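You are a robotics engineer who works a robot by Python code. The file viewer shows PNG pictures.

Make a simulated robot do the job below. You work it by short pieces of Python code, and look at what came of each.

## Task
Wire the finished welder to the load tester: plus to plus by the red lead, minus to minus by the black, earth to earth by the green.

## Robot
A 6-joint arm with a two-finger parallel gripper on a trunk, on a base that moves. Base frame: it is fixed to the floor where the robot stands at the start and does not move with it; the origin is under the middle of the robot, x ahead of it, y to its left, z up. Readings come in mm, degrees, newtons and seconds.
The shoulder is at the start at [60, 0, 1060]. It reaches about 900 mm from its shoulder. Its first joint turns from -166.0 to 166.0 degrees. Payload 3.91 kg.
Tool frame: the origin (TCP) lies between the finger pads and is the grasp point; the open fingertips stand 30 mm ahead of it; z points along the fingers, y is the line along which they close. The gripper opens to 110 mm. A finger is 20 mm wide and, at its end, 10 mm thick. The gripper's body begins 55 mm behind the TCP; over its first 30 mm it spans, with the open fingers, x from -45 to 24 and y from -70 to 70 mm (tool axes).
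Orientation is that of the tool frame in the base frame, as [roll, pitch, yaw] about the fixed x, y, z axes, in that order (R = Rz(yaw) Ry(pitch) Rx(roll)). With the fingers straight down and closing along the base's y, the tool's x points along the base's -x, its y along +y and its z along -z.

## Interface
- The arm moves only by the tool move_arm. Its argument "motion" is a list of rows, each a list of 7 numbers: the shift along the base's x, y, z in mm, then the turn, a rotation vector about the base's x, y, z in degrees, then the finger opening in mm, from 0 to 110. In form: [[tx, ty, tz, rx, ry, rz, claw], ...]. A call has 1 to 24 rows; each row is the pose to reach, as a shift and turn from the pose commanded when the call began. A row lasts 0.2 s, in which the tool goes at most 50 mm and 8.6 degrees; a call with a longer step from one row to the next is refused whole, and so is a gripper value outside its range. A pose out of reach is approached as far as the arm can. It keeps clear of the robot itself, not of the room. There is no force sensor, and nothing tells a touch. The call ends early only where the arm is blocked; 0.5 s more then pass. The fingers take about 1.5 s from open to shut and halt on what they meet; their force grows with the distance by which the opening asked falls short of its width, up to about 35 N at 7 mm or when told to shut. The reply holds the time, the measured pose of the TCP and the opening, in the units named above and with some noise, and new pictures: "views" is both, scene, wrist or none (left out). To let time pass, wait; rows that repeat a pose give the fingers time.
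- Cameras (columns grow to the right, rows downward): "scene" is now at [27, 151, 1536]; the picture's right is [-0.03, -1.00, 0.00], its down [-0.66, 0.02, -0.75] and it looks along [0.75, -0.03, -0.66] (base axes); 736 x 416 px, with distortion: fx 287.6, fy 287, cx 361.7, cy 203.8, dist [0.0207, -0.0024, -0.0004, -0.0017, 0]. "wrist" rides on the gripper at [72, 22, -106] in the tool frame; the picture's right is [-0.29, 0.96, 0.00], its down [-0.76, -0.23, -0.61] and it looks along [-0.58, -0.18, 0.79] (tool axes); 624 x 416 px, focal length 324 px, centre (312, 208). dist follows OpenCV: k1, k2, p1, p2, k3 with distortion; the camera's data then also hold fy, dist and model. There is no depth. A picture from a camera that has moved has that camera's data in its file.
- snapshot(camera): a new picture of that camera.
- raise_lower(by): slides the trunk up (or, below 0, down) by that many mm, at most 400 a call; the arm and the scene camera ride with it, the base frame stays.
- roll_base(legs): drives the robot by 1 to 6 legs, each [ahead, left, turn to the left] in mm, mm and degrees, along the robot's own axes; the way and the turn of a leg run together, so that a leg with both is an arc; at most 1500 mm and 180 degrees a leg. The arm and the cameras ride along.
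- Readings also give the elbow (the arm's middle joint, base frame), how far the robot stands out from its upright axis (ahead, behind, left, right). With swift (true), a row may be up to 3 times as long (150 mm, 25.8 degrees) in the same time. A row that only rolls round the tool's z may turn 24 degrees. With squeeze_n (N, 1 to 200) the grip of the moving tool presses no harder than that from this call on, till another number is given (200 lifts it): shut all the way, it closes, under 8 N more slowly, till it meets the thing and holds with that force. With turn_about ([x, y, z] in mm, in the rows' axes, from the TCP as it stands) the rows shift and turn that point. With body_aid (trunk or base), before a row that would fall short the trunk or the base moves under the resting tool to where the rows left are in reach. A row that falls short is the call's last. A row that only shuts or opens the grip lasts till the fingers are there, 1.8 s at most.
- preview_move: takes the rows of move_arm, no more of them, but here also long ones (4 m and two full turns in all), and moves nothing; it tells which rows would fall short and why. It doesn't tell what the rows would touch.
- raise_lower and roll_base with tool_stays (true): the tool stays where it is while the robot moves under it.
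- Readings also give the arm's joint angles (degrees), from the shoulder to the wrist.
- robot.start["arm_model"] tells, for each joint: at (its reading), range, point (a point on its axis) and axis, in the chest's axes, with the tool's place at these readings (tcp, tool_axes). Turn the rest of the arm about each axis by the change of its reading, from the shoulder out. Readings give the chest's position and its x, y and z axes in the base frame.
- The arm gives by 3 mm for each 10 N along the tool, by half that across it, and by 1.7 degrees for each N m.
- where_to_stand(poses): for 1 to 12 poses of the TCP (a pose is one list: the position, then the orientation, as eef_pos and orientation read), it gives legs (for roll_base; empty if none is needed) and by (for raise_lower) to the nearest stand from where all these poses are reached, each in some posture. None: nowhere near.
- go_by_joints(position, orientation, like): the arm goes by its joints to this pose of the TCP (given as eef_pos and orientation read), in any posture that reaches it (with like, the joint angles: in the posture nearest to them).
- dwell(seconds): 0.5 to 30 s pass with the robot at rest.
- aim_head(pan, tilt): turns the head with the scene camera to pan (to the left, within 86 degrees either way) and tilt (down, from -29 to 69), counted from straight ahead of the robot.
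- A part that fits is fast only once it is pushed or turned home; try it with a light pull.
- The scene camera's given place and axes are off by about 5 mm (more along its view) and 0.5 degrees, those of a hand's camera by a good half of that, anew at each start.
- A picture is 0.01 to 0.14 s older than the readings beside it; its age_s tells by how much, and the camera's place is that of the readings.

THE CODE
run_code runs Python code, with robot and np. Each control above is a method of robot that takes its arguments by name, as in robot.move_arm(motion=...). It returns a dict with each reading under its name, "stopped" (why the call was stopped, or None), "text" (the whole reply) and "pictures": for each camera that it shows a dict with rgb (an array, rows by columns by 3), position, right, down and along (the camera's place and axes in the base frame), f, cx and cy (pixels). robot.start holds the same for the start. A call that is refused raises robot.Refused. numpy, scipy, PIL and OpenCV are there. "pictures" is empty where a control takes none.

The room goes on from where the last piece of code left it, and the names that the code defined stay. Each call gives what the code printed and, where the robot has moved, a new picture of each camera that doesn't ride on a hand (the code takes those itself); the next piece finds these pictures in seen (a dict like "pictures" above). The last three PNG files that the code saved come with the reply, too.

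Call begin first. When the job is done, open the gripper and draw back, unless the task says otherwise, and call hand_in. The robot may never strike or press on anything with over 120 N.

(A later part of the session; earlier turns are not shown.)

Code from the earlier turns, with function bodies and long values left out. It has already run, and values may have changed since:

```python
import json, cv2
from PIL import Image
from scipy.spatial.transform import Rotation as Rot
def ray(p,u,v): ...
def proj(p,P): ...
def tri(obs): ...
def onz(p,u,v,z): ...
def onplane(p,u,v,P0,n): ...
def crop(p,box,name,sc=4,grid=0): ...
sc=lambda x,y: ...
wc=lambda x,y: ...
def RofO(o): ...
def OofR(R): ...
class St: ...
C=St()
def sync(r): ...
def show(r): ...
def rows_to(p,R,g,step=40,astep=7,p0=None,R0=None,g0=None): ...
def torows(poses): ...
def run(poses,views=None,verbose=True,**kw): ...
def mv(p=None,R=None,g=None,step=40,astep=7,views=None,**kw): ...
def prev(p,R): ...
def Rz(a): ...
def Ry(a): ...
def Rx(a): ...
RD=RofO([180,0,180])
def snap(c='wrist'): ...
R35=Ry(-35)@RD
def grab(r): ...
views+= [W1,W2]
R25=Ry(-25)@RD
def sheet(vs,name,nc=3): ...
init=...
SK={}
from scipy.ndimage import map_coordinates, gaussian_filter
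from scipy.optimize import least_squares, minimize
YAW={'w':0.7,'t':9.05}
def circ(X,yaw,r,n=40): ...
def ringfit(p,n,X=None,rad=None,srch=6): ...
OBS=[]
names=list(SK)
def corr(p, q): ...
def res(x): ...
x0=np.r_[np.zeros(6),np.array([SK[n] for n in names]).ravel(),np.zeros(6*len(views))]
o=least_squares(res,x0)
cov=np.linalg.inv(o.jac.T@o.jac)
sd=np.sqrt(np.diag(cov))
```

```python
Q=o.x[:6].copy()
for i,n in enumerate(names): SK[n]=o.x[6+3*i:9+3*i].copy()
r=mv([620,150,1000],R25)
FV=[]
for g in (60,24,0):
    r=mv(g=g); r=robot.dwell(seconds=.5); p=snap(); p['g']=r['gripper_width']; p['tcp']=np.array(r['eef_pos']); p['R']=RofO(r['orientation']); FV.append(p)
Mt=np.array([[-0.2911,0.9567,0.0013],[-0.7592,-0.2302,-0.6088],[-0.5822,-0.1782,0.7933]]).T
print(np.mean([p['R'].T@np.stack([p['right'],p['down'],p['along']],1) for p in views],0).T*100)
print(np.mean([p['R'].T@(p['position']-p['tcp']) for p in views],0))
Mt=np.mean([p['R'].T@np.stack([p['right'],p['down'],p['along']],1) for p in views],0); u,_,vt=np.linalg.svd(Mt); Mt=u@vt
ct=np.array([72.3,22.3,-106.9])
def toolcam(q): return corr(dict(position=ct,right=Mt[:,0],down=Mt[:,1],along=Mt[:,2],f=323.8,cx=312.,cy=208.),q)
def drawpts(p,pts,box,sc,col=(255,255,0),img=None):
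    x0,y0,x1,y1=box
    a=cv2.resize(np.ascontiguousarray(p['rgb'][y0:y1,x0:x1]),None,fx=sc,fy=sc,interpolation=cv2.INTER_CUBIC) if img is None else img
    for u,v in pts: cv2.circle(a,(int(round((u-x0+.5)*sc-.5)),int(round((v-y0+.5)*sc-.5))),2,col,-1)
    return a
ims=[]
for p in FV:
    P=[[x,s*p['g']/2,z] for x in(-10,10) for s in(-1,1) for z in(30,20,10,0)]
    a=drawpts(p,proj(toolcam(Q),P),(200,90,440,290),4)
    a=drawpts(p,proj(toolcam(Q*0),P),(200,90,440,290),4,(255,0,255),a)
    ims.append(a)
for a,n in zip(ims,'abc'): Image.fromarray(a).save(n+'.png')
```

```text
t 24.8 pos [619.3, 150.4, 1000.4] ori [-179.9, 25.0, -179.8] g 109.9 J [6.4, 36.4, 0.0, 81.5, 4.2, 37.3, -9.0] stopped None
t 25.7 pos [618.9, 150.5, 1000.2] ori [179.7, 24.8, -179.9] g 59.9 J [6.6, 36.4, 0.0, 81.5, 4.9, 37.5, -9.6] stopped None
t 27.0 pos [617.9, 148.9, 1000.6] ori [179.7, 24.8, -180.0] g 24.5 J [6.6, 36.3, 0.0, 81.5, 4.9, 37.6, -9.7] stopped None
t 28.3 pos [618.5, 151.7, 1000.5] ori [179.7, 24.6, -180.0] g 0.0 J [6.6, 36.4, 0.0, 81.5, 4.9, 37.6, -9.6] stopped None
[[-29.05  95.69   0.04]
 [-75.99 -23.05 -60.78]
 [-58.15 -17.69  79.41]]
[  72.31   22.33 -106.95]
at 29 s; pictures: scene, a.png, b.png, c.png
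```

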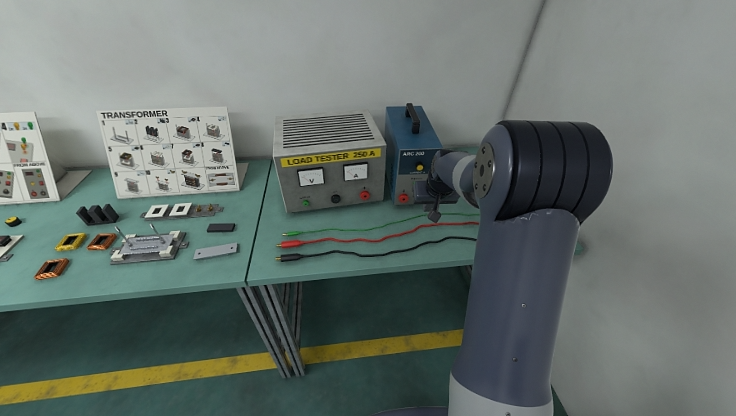

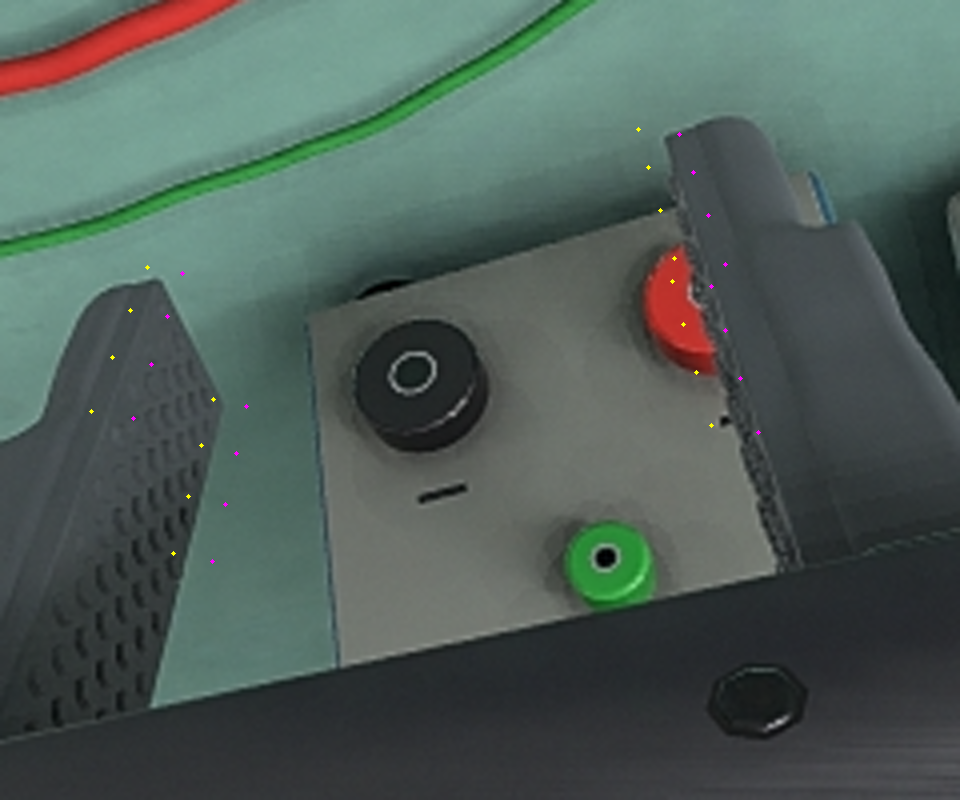

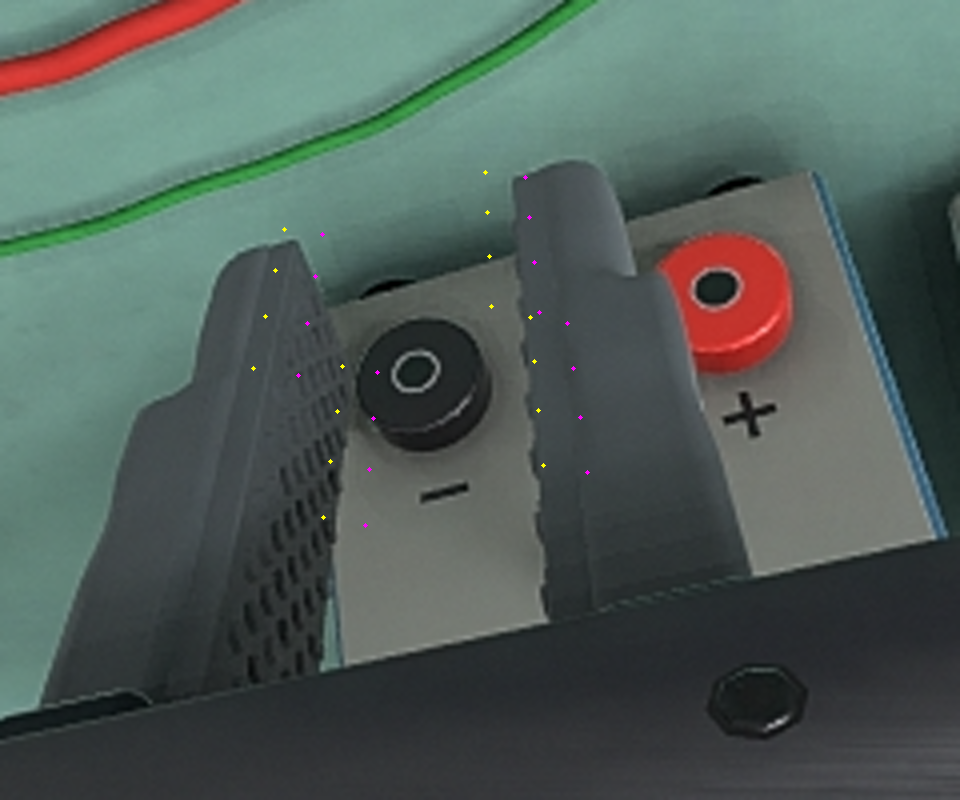

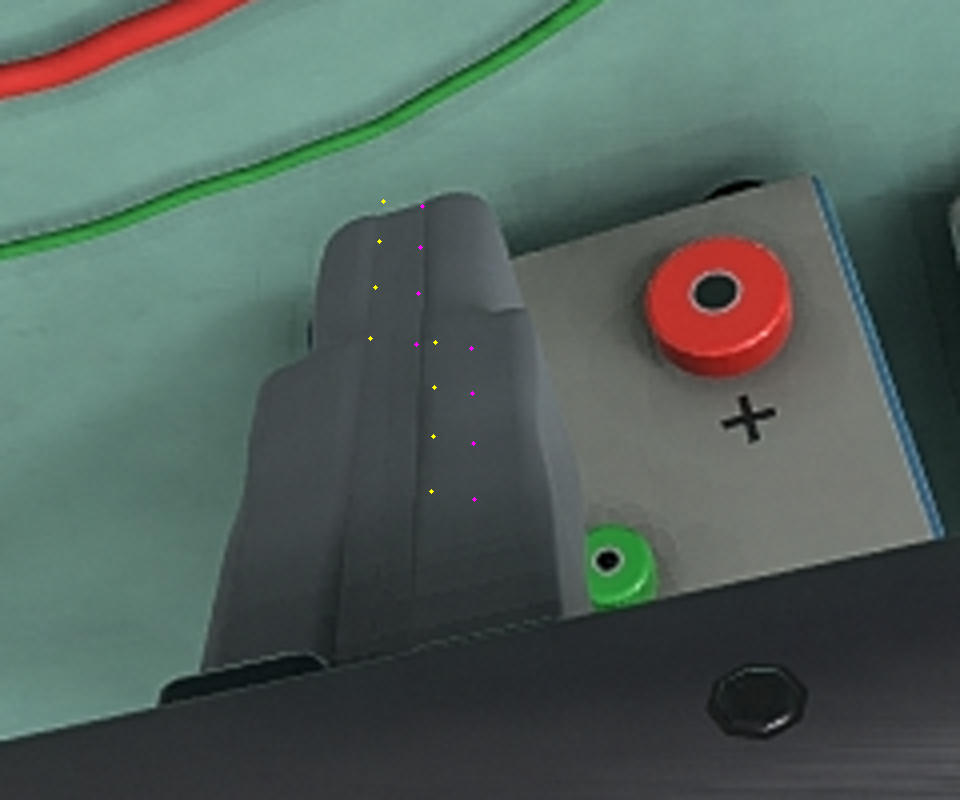

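```python
for p in FV: print(p['position'],p['along']*100,p['tcp'], [ringfit(p,'wred')[0],ringfit(p,'wgrn')[0]])
c4=lambda x,y:(200+(x+.5)/4-.5,90+(y+.5)/4-.5)
FO=[(109.9,1,-1,wc(387.5,347)),(109.9,-1,-1,wc(421.5,405)),(109.9,1,1,wc(849,216)),(109.9,-1,1,wc(857,298)),(59.9,1,-1,c4(160,280)),(59.9,-1,-1,c4(222,403)),(59.9,1,1,c4(665,137)),(24.5,1,-1,c4(296,240)),(24.5,1,1,c4(513,179))]
def res2(x):
    w,zt,pad=x[-3:]; out=list(res(x[:-3])); tc=toolcam(x[:6])
    for g,sx,sy,uv in FO: out+=list((proj(tc,[sx*w,sy*(g/2+pad),zt])[0]-uv)/0.5)
    out+=[(w-10)/1,(zt-30)/.7,pad/.5]
    return np.array(out)
o2=least_squares(res2,np.r_[o.x,10,30,0])
sd=np.sqrt(np.diag(np.linalg.inv(o2.jac.T@o2.jac)))
print(o2.cost,o2.x[:6],sd[:6],o2.x[-3:]); print(res2(o2.x)[-21:-3].reshape(-1,2)*.5)
for i,n in enumerate(names): print(n,o2.x[6+3*i:9+3*i],sd[6+3*i:9+3*i])
```

```text
[ 508.4  172.1 1066.7] [ 86.23 -17.29 -47.6 ] [ 618.9  150.5 1000.3] [array([377.03, 162.5 ]), array([350.91, 228.97])]
[ 507.   171.4 1067.9] [ 86.07 -17.34 -47.88] [ 617.8  148.9 1000.6] [array([378.56, 161.53]), array([361.53, 236.48])]
[ 508.3  171.4 1067.5] [ 86.19 -17.22 -47.7 ] [ 618.5  151.7 1000.5] [array([378.4 , 162.49]), array([351.43, 229.71])]
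38.5488646462206 [ 2.76 -0.66 -0.09 -0.21 -0.16 -0.13] [0.29 0.45 0.61 0.11 0.1  0.07] [ 9.64 29.75  0.74]
[[-0.7  -0.67]
 [ 0.84  0.49]
 [-0.18  0.52]
 [-0.48 -1.46]
 [-0.41 -0.28]
 [-0.03  0.84]
 [ 0.39  0.15]
 [ 0.32  0.07]
 [-0.22  0.38]]
wred [757.47 190.2  900.28] [0.56 0.29 0.57]
wblk [759.4  118.51 900.49] [0.66 0.32 0.61]
wgrn [758.42 154.55 958.15] [0.6  0.28 0.58]
tred [771.44 320.4  905.03] [0.51 0.31 0.58]
tblk [754.9  418.67 904.7 ] [0.58 0.3  0.62]
tgrn [738.38 516.98 904.3 ] [0.79 0.33 0.72]
at 29 s; pictures: none, as the robot has not moved
```

```python
Q=o2.x[:6].copy()
for i,n in enumerate(names): SK[n]=o2.x[6+3*i:9+3*i].copy()
TC=toolcam(Q)
DEV=[]
def look():
    r=robot.dwell(seconds=.5); p=snap()
    p['tcp']=np.array(r['eef_pos']); p['R']=RofO(r['orientation']); p['cmd']=(C.p.copy(),C.R.copy()); p['g']=r['gripper_width']
    M=np.stack([p['right'],p['down'],p['along']],1); Rc=M@Mt.T
    p['tcp2']=p['position']-Rc@ct; p['R2']=Rc
    DEV.append(np.r_[(p['tcp']+p['tcp2'])/2-C.p,np.degrees(Rot.from_matrix(Rc@C.R.T).as_rotvec())])
    return corr(p,Q)
mv([600,300,1000],R25,g=110)
LV=[]
for p,R in [([640,560,930],RD),([600,560,930],Rz(45)@Ry(-10)@RD),([610,580,930],Rz(95)@Ry(-10)@RD)]:
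    print(prev(p,R)); mv(p,R); LV.append(look())
for p,n in zip(LV,'abc'): crop(p,(0,0,624,416),n+'.png',2,50)
print(np.array(DEV))
```

```text
t 30.1 pos [597.3, 299.6, 1002.8] ori [179.8, 25.0, -179.9] g 87.3 J [-11.9, 34.5, 0.0, 84.3, -8.2, 36.8, 17.6] stopped None
every row is in reach
t 32.8 pos [639.4, 557.9, 929.5] ori [-180.0, -0.1, 179.8] g 110.0 J [-31.4, 75.6, 0.0, 16.8, 0.1, 87.6, 31.8] stopped None
every row is in reach
t 35.1 pos [599.2, 559.1, 931.4] ori [179.8, 9.7, -135.1] g 110.0 J [-32.5, 60.4, 0.0, 47.4, 2.6, 62.6, -13.1] stopped None
every row is in reach
t 37.5 pos [609.1, 579.7, 930.7] ori [179.8, 10.1, -85.0] g 110.0 J [-31.4, 67.5, 0.0, 33.3, 9.5, 74.9, -65.5] stopped None
[[-0.8  -1.48 -0.57 -0.    0.12 -0.2 ]
 [-0.14 -1.27  1.59  0.    0.22 -0.18]
 [-0.55 -0.73  0.64  0.04  0.25 -0.  ]]
at 38 s; pictures: scene, a.png, b.png, c.png
```

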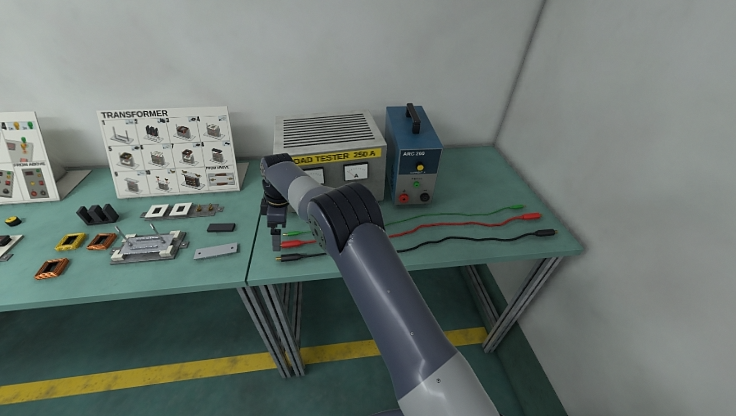

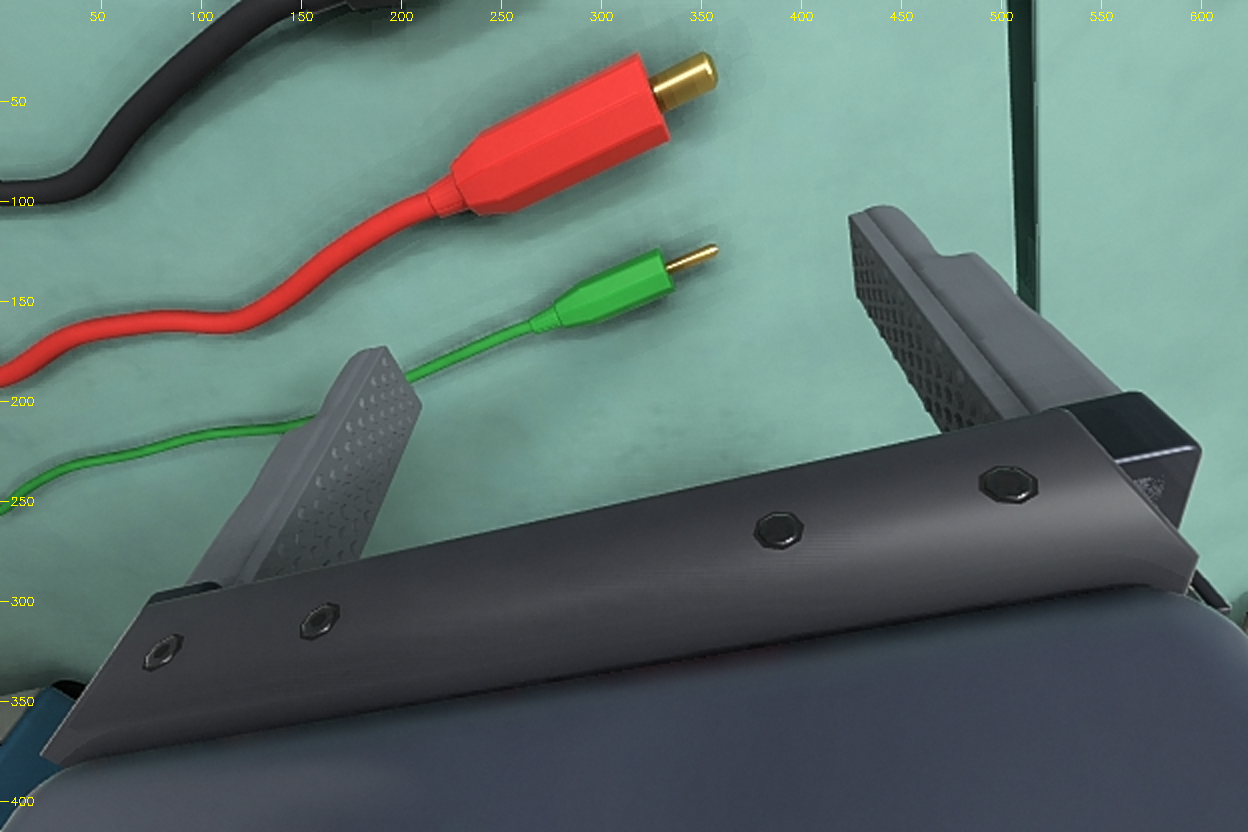

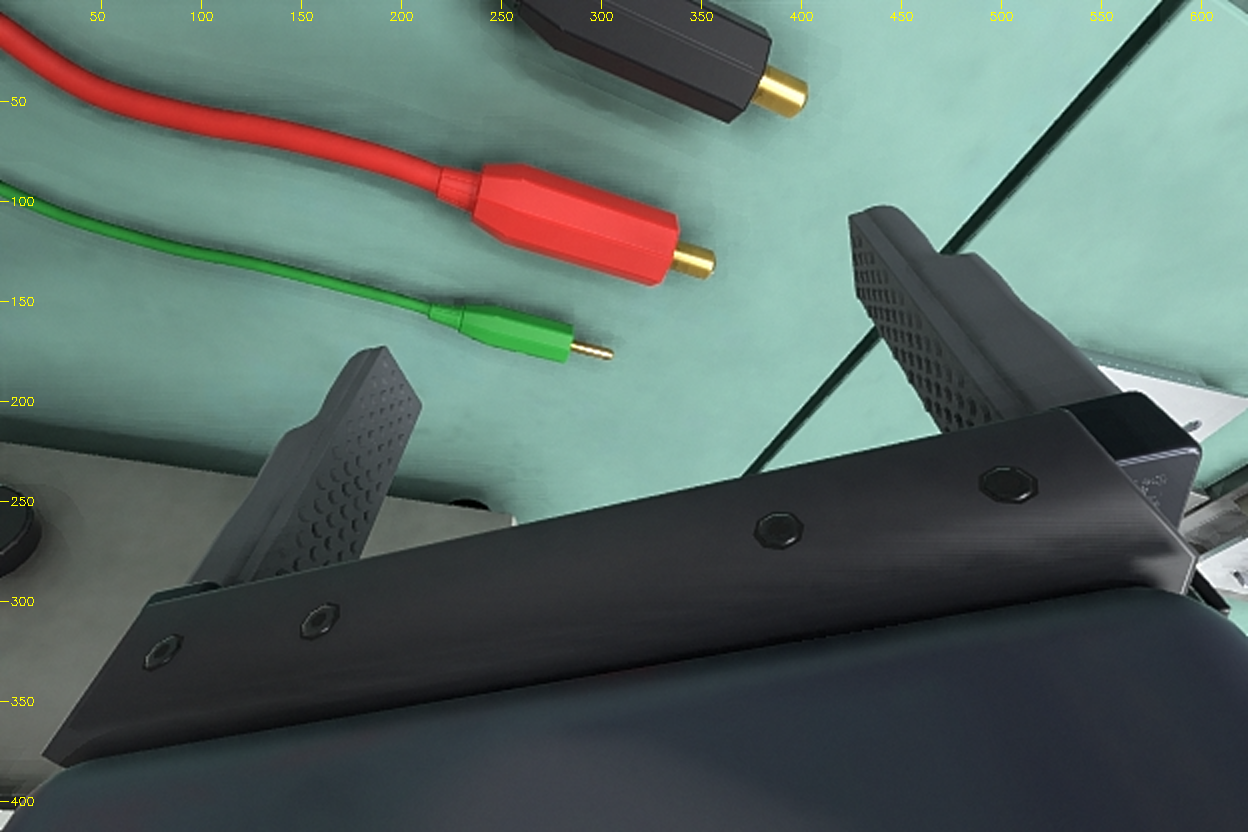

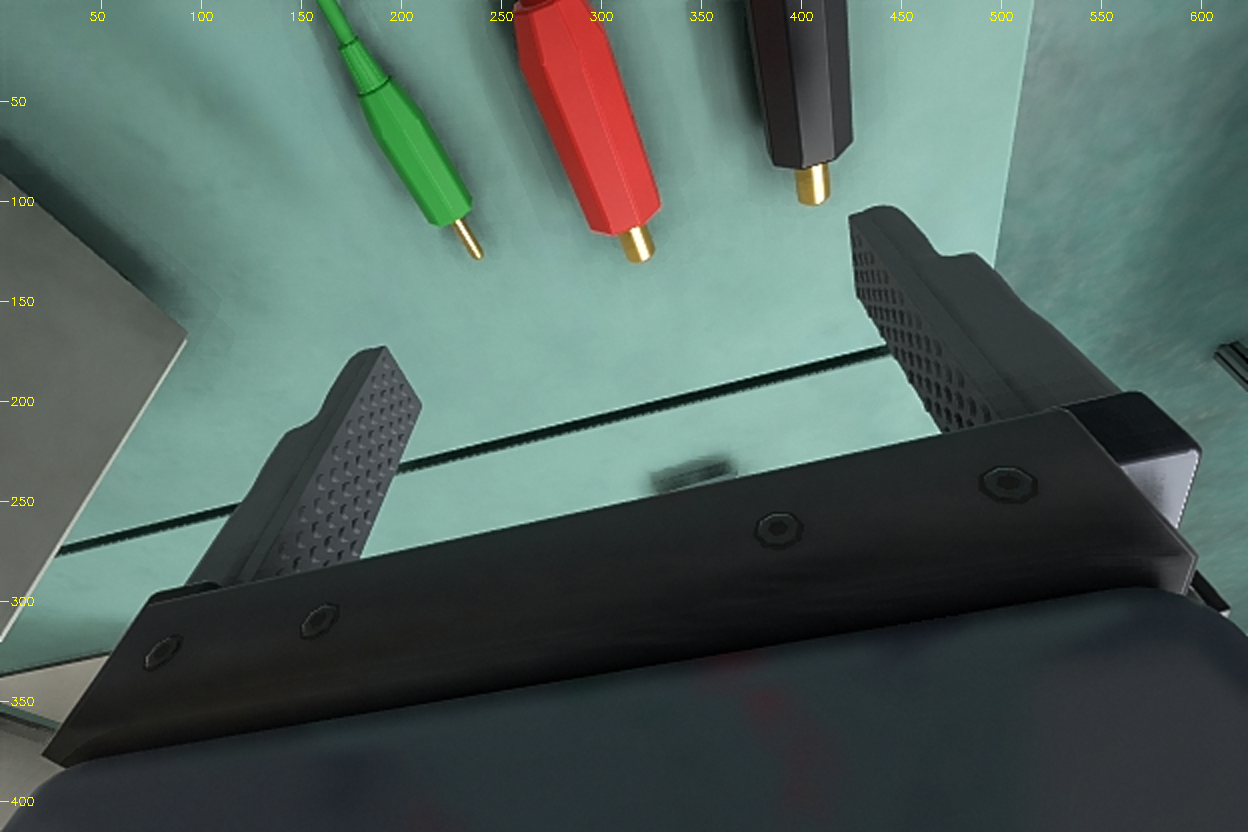

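```python
crop(LV[0],(200,15,380,175),'a.png',7,10); crop(LV[1],(205,0,415,190),'b.png',6,10); crop(LV[2],(155,0,440,140),'c.png',5,10)
print('red tip',tri([(LV[0],*wc(713,68)),(LV[1],*wc(713,266)),(LV[2],*wc(641,256))]))
print('red boot end',tri([(LV[0],*wc(432,203)),(LV[1],*wc(441,180))]))
print('grn tip',tri([(LV[0],*wc(718,248)),(LV[1],*wc(613,355)),(LV[2],*wc(480,258))]))
print('grn boot end',tri([(LV[0],*wc(531,326)),(LV[1],*wc(431,310)),(LV[2],*wc(347,42))]))
print('blk tip',tri([(LV[1],*wc(803,99)),(LV[2],*wc(814,198))]))
```

```text
red tip (array([601.42, 595.9 , 859.56]), [0.9, 0.6, 0.7])
red boot end (array([609.48, 516.51, 863.32]), [0.2, 0.2])
grn tip (array([648.41, 587.16, 856.21]), [1.0, 0.6, 0.4])
grn boot end (array([656.14, 525.8 , 857.24]), [1.0, 0.5, 0.8])
blk tip (array([551.51, 589.69, 858.13]), [0.4, 0.4])
at 38 s; pictures: a.png, b.png, c.png
```

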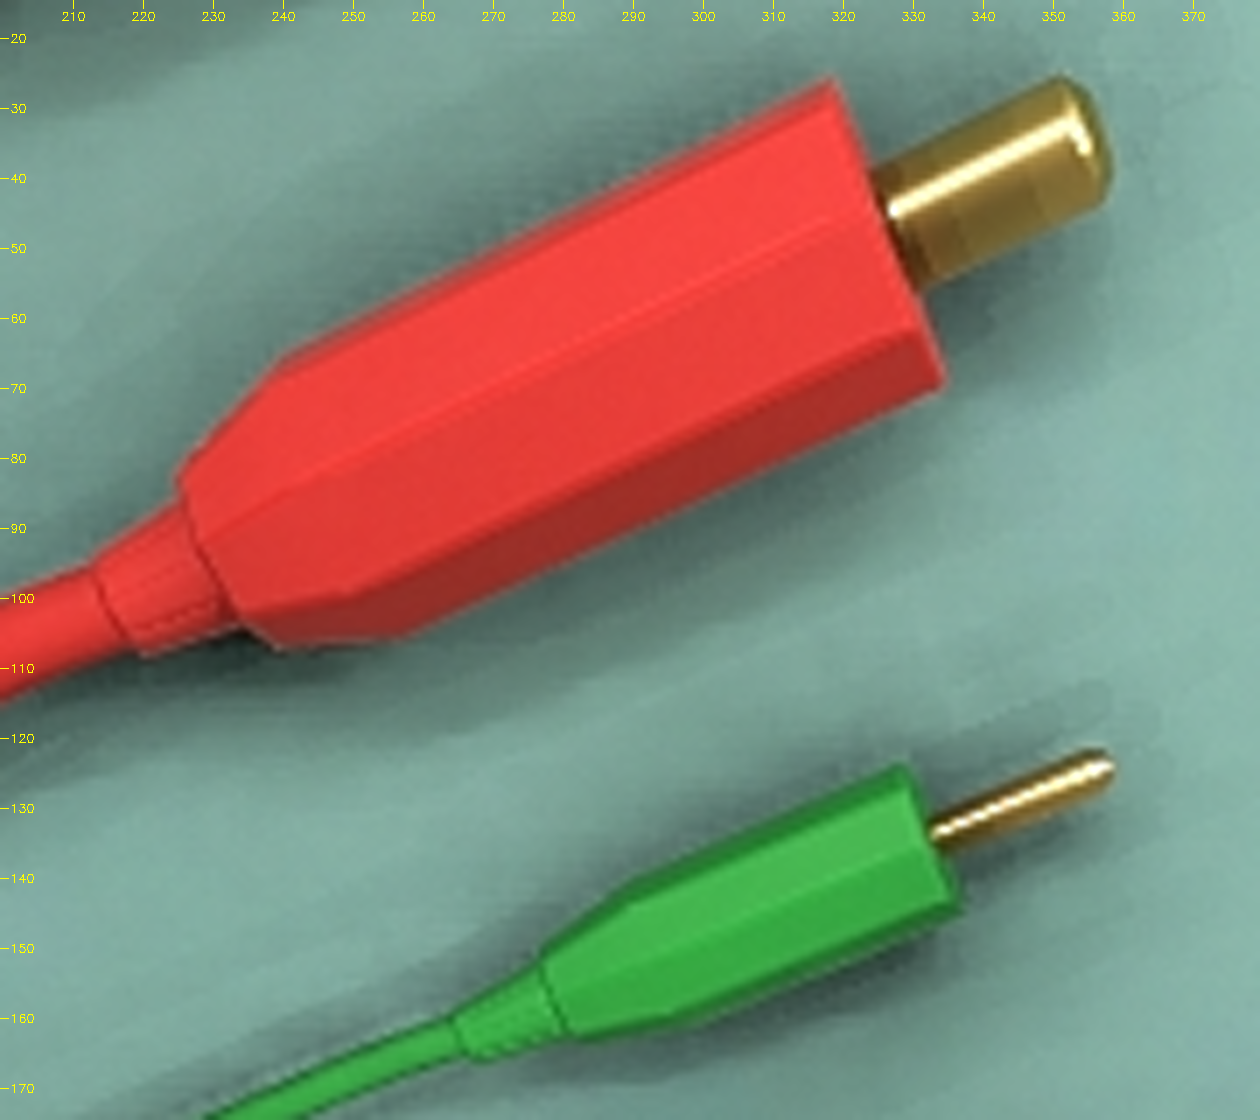

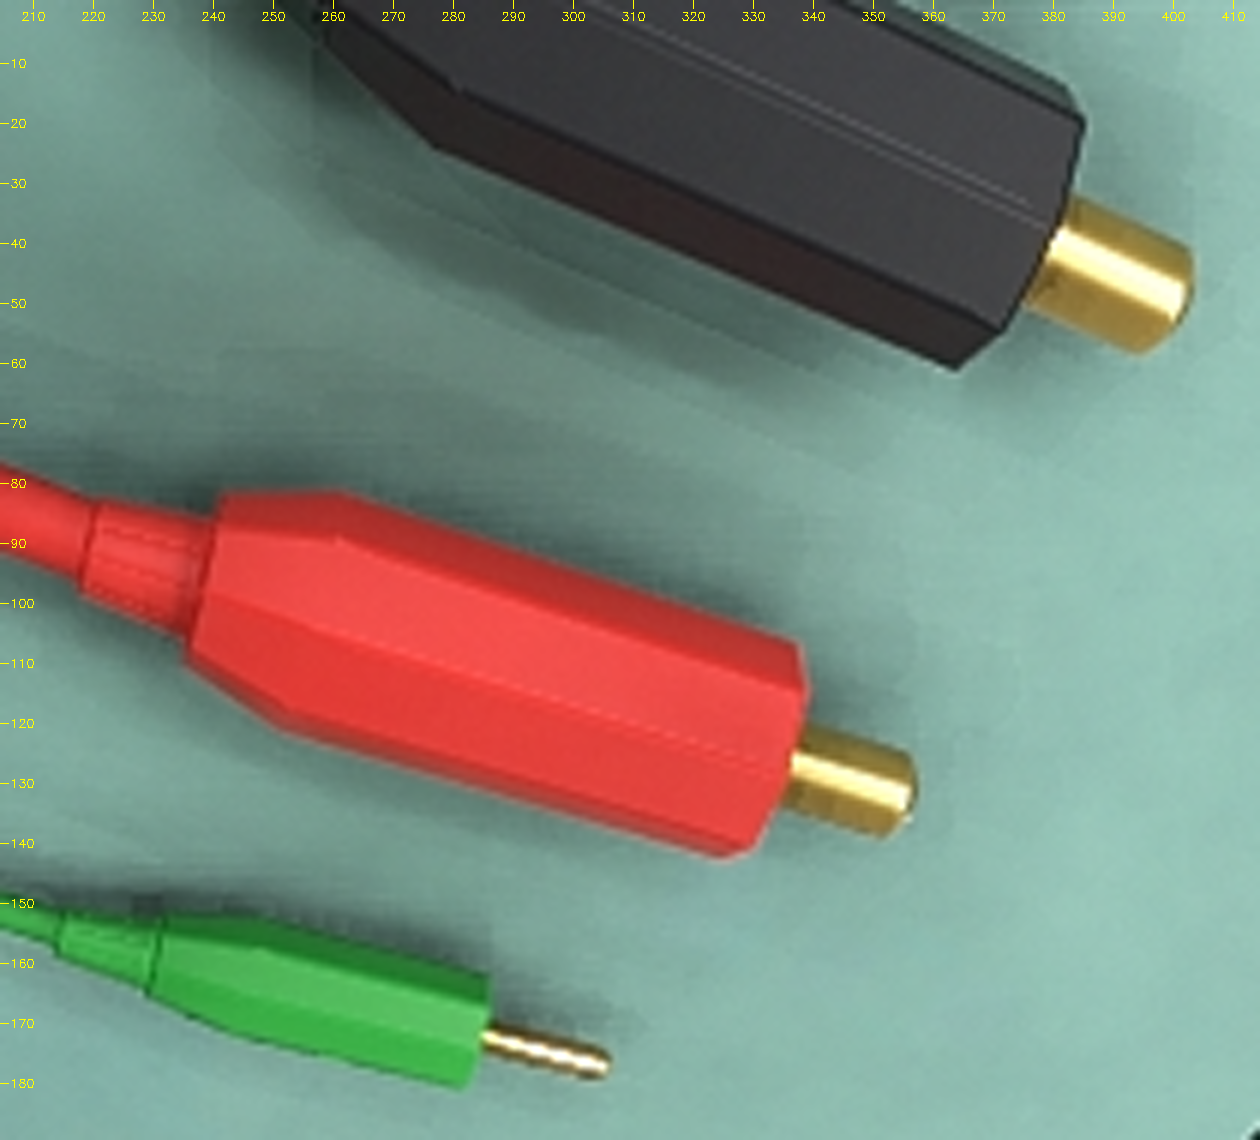

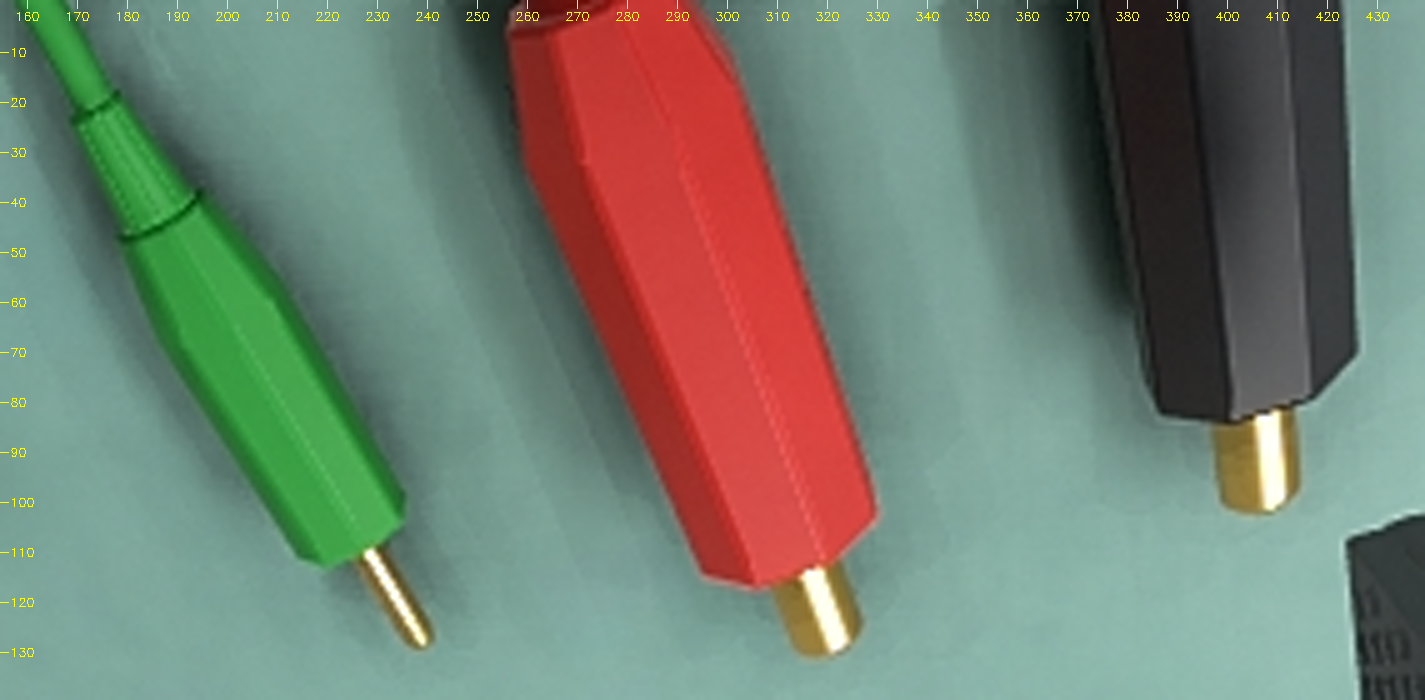

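```python
from scipy.spatial import ConvexHull
from matplotlib.path import Path as MPath
```

```text
Traceback (most recent call last):
  File "code14", line 3, in <module>
    from matplotlib.path import Path as MPath
ModuleNotFoundError: No module named 'matplotlib'
at 38 s; pictures: none, as the robot has not moved
```

```python
from scipy.spatial import ConvexHull
DIM={'big':np.array([11.,43,11,7,4.5,15]),'grn':np.array([6.5,26,10,4,2,16])}
def prot(x): return Rz(x[3])@Ry(-x[4])@Rx(x[5])   # x[4] = nose-up pitch
def pverts(x,D):
    a,Lb,Lt,ab,rp,Lp=D; k=np.radians(22.5+45*np.arange(8)); c=1/np.cos(np.radians(22.5))
    ring=lambda X,r,k:np.stack([np.full(len(k),X),r*np.cos(k),r*np.sin(k)],1)
    B=np.vstack([ring(0,a*c,k),ring(-Lb,a*c,k),ring(-Lb-Lt,ab*c,k)])
    k2=np.radians(np.arange(24)*15); ch=min(1.3,rp*.55)
    P=np.vstack([ring(0,rp,k2),ring(Lp-ch,rp,k2),ring(Lp-.3*ch,rp-.3*ch,k2),ring(Lp,rp-ch,k2)])
    return x[:3]+np.vstack([B,P])@prot(x).T
def pj(p,P):
    P=np.atleast_2d(P)-p['position']; z=P@p['along']
    return np.stack([p['cx']+p['f']*(P@p['right'])/z,p['cy']+p['f']*(P@p['down'])/z],1)
def samples(p,x,D,mask=None):
    U=pj(p,pverts(x,D)); hb=ConvexHull(U[:24]).vertices; hp=ConvexHull(U[24:]).vertices+24
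    cb=U[hb].astype(np.float32); cp=U[hp].astype(np.float32); out=[]
    for h,ispin in((hb,0),(hp,1)):
        for i,j in zip(h,np.roll(h,-1)):
            if not ispin and i>=16 and j>=16: continue
            L=np.linalg.norm(U[j]-U[i])
            if L<.8: continue
            t=(U[j]-U[i])/L; nrm=np.array([t[1],-t[0]]); m=max(1,int(L/(1.5 if ispin else 2.5)))
            for s in (np.arange(m)+.5)/m:
                q=U[i]*(1-s)+U[j]*s
                if not(5<q[0]<618 and 5<q[1]<410): continue
                if cv2.pointPolygonTest(cb if ispin else cp,(float(q[0]),float(q[1])),True)>-2.5: continue
                if mask is not None and mask[int(q[1]),int(q[0])]: continue
                out.append((i,j,s,nrm,q))
    return out
def edges(p,sm,w):
    im=p['rgb'].astype(float); ts=np.arange(-w-1,w+1.01,.25); out=[]
    for i,j,s,nrm,q in sm:
        t=np.array([-nrm[1],nrm[0]])
        pr=0
        for e in(-.7,0,.7):
            pts=q+e*t+np.outer(ts,nrm)
            pr=pr+np.stack([map_coordinates(im[...,c],[pts[:,1],pts[:,0]],order=1,mode='nearest') for c in range(3)],1)/3
        g=np.linalg.norm(pr[6:]-pr[:-6],axis=1); tt=ts[3:-3]; g2=g*np.exp(-.5*(tt/(w*1.2))**2); k=np.argmax(g2)
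        if g[k]<14 or k==0 or k==len(g)-1: continue
        sl=slice(max(0,k-3),k+4); wt=np.clip(g[sl]-.7*g[k],0,None)
        out.append((i,j,s,nrm,q+nrm*(wt@tt[sl])/wt.sum()))
    return out
def fitplug(vs,x0,D,freeD=False,prior=(20,20,20,10,3,10),masks=None,ws=(6,4,2.5,2,1.5),viewshift=.8,verbose=True):
    x0=np.array(x0,float); nv=len(vs); z=np.r_[x0,D,np.zeros(2*nv)]
    def shifted(k,z):
        p=dict(vs[k]); p['cx']=p['cx']+z[12+2*k]; p['cy']=p['cy']+z[13+2*k]; return p
    for w in ws:
        E=[edges(vs[k],samples(shifted(k,z),z[:6],z[6:12],None if masks is None else masks[k]),w) for k in range(nv)]
        A=[(np.array([e[0] for e in Ek],int),np.array([e[1] for e in Ek],int),np.array([e[2] for e in Ek]),np.array([e[3] for e in Ek]),np.array([e[4] for e in Ek])) for Ek in E]
        def f(z):
            V=pverts(z[:6],z[6:12]); out=[]
            for k,(I,J,S,N,T) in enumerate(A):
                if len(I)==0: continue
                U=pj(shifted(k,z),V); d=(((U[I]*(1-S[:,None])+U[J]*S[:,None])-T)*N).sum(1)/.5
                out.append(np.sign(d)*np.sqrt(2*np.log1p(d*d/2)))
            out+=[(z[:6]-x0)/np.array(prior),(z[6:12]-D)/(3 if freeD else 1e-3),z[12:]/viewshift]
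            return np.concatenate(out)
        o=least_squares(f,z); z=o.x
    sd=np.sqrt(np.diag(np.linalg.inv(o.jac.T@o.jac)))
    if verbose: print('pose',z[:6],'sd',sd[:6],'D',z[6:12],'sh',z[12:],'n',[len(e) for e in E],'rms',round(float(np.sqrt(np.mean(o.fun**2))*.5),2))
    return z[:6],z[6:12]
def drawplug(p,x,D,box,sc,img=None,col=(255,255,0)):
    return drawpts(p,[s[4] for s in samples(p,x,D)],box,sc,col,img)
xr,Dr=fitplug(LV,[603,581,861,96,0,0],DIM['big'],True)
xg,Dg=fitplug(LV,[650.4,571,856.5,97,0,0],DIM['grn'],True)
xb,_=fitplug(LV[1:],[553,575,861,96,0,0],Dr)
for p,box,s_,n in zip(LV,[(200,15,380,175),(205,0,415,190),(155,0,440,140)],(6,5,4),'abc'):
    a=drawplug(p,xr,Dr,box,s_); a=drawplug(p,xg,Dg,box,s_,a); a=drawplug(p,xb,Dr,box,s_,a); Image.fromarray(a).save(n+'.png')
```

```text
pose [602.49 580.15 860.8   97.99   0.89   0.19] sd [0.25 0.33 0.84 0.09 0.26 0.58] D [ 9.97 44.68 10.57  6.75  1.23 15.31] sh [-0.32 -1.23 -0.82  1.34 -1.63 -0.56] n [133, 112, 112] rms 0.31
pose [650.88 570.77 856.65  97.99  -0.49 -32.39] sd [0.53 0.39 1.01 0.29 0.55 1.61] D [ 6.45 26.14  9.57  4.34  0.   16.46] sh [-1.67 -3.39  0.04 -0.12 -0.95  0.84] n [82, 70, 88] rms 0.32
pose [552.84 573.76 860.18  97.03   2.65  -2.78] sd [0.26 0.31 0.53 0.1  0.38 0.9 ] D [ 9.97 44.68 10.57  6.75  1.23 15.31] sh [ 0.07  0.94  0.8  -0.83] n [100, 87] rms 0.45
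at 38 s; pictures: a.png, b.png, c.png
```

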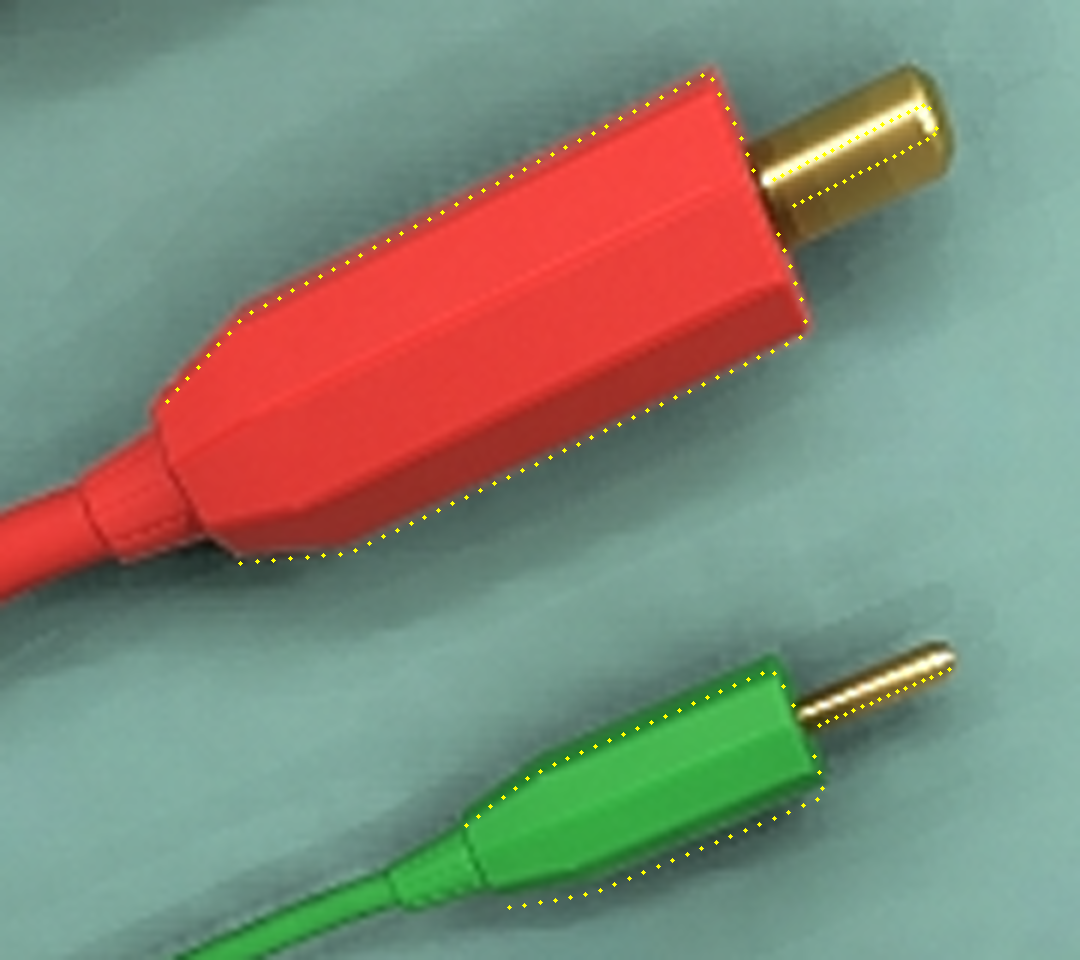

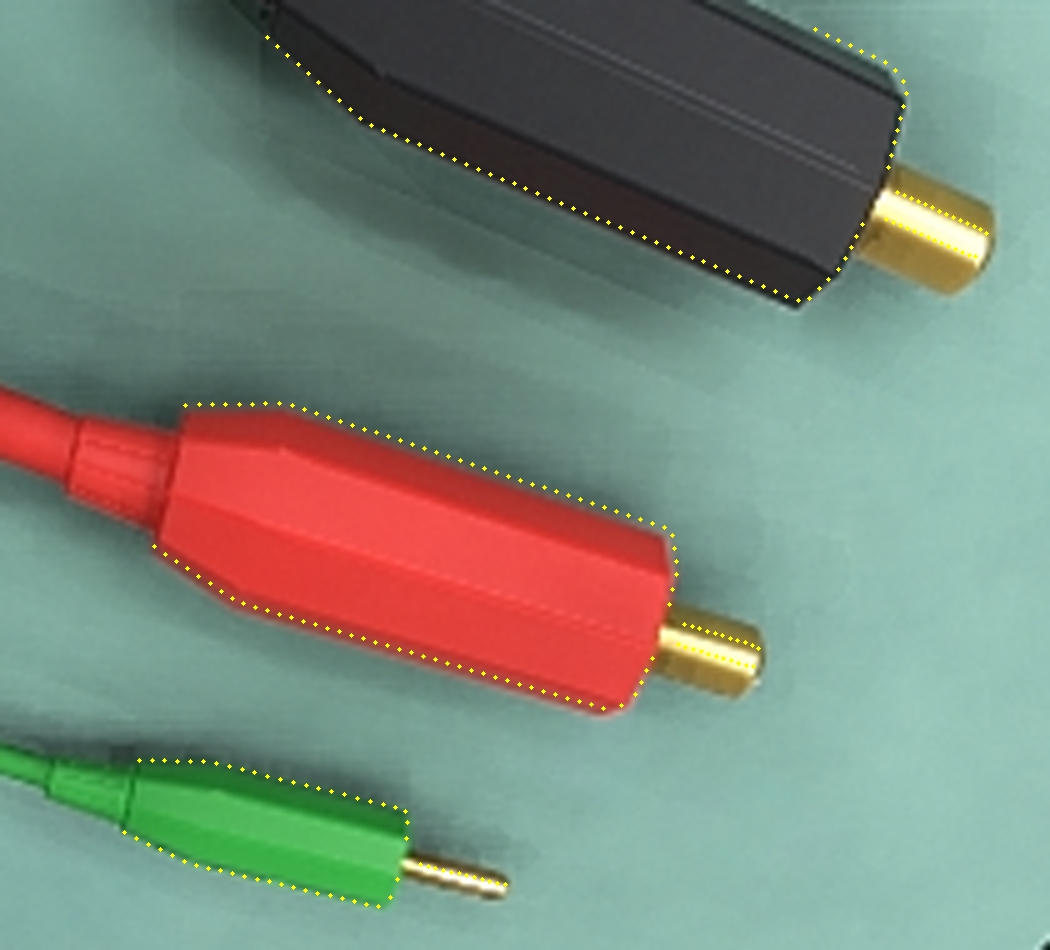

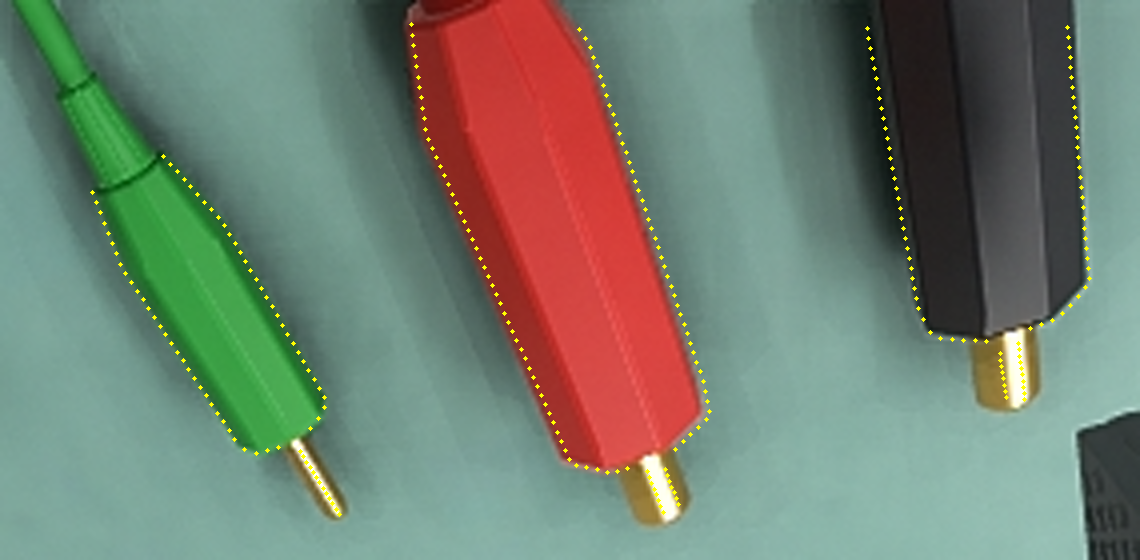

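```python
def feat(p,kind):
    im=p['rgb'].astype(float); R,G,B=im[...,0],im[...,1],im[...,2]
    if kind=='pin': return np.clip(np.minimum(G-B,R-B+15),0,45)*2
    if kind=='red': return np.clip(R-G,-20,110)
    if kind=='grn': return np.clip(G-B,10,65)*2
    if kind=='blk': return -np.clip(G,30,120)
KIND=['red']
def edges(p,sm,w):
    F=[feat(p,KIND[0]),feat(p,'pin')]; ts=np.arange(-w-1,w+1.01,.25); out=[]
    for i,j,s,nrm,q in sm:
        t=np.array([-nrm[1],nrm[0]]); im=F[int(i>=24)]; pr=0
        for e in(-.7,0,.7):
            pts=q+e*t+np.outer(ts,nrm); pr=pr+map_coordinates(im,[pts[:,1],pts[:,0]],order=1,mode='nearest')/3
        g=-(pr[6:]-pr[:-6]); tt=ts[3:-3]; g2=g*np.exp(-.5*(tt/(w*1.5))**2); k=np.argmax(g2)
        if g[k]<12 or k==0 or k==len(g)-1: continue
        sl=slice(max(0,k-4),k+5); wt=np.clip(g[sl]-.6*g[k],0,None)
        out.append((i,j,s,nrm,q+nrm*(wt@tt[sl])/wt.sum()))
    return out
KIND[0]='red'; xr,Dr=fitplug(LV,[603,581,861,98,0,0],np.array([10,44.7,10.5,6.8,4.5,16]),True)
KIND[0]='grn'; xg,Dg=fitplug(LV,[650.4,571,856.5,98,0,0],np.array([6.2,26,10,4,2,17]),True)
KIND[0]='blk'; xb,_=fitplug(LV[1:],[553,574,860,97,0,0],Dr)
for p,box,s_,n in zip(LV,[(200,15,380,175),(205,0,415,190),(155,0,440,140)],(6,5,4),'abc'):
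    a=drawplug(p,xr,Dr,box,s_); a=drawplug(p,xg,Dg,box,s_,a); a=drawplug(p,xb,Dr,box,s_,a); Image.fromarray(a).save(n+'.png')
```

```text
pose [603.36 580.9  859.49  97.24  -0.11   1.06] sd [0.24 0.32 0.82 0.07 0.23 0.56] D [10.06 45.12 10.52  6.85  4.46 15.6 ] sh [-0.94 -1.77 -1.1   1.03 -0.65 -0.7 ] n [138, 120, 121] rms 0.17
pose [650.72 571.43 856.34  97.49  -0.67  -4.71] sd [0.52 0.38 0.99 0.27 0.51 1.72] D [ 6.29 26.23 10.04  4.2   2.09 15.66] sh [-0.43 -1.85 -0.26  0.87 -0.41 -0.08] n [82, 70, 87] rms 0.14
pose [553.54 573.91 858.79  95.07  -0.63   6.75] sd [0.25 0.32 0.49 0.08 0.28 0.79] D [10.06 45.12 10.52  6.85  4.46 15.6 ] sh [-0.15  0.9   1.4  -0.42] n [103, 86] rms 0.28
at 38 s; pictures: a.png, b.png, c.png
```

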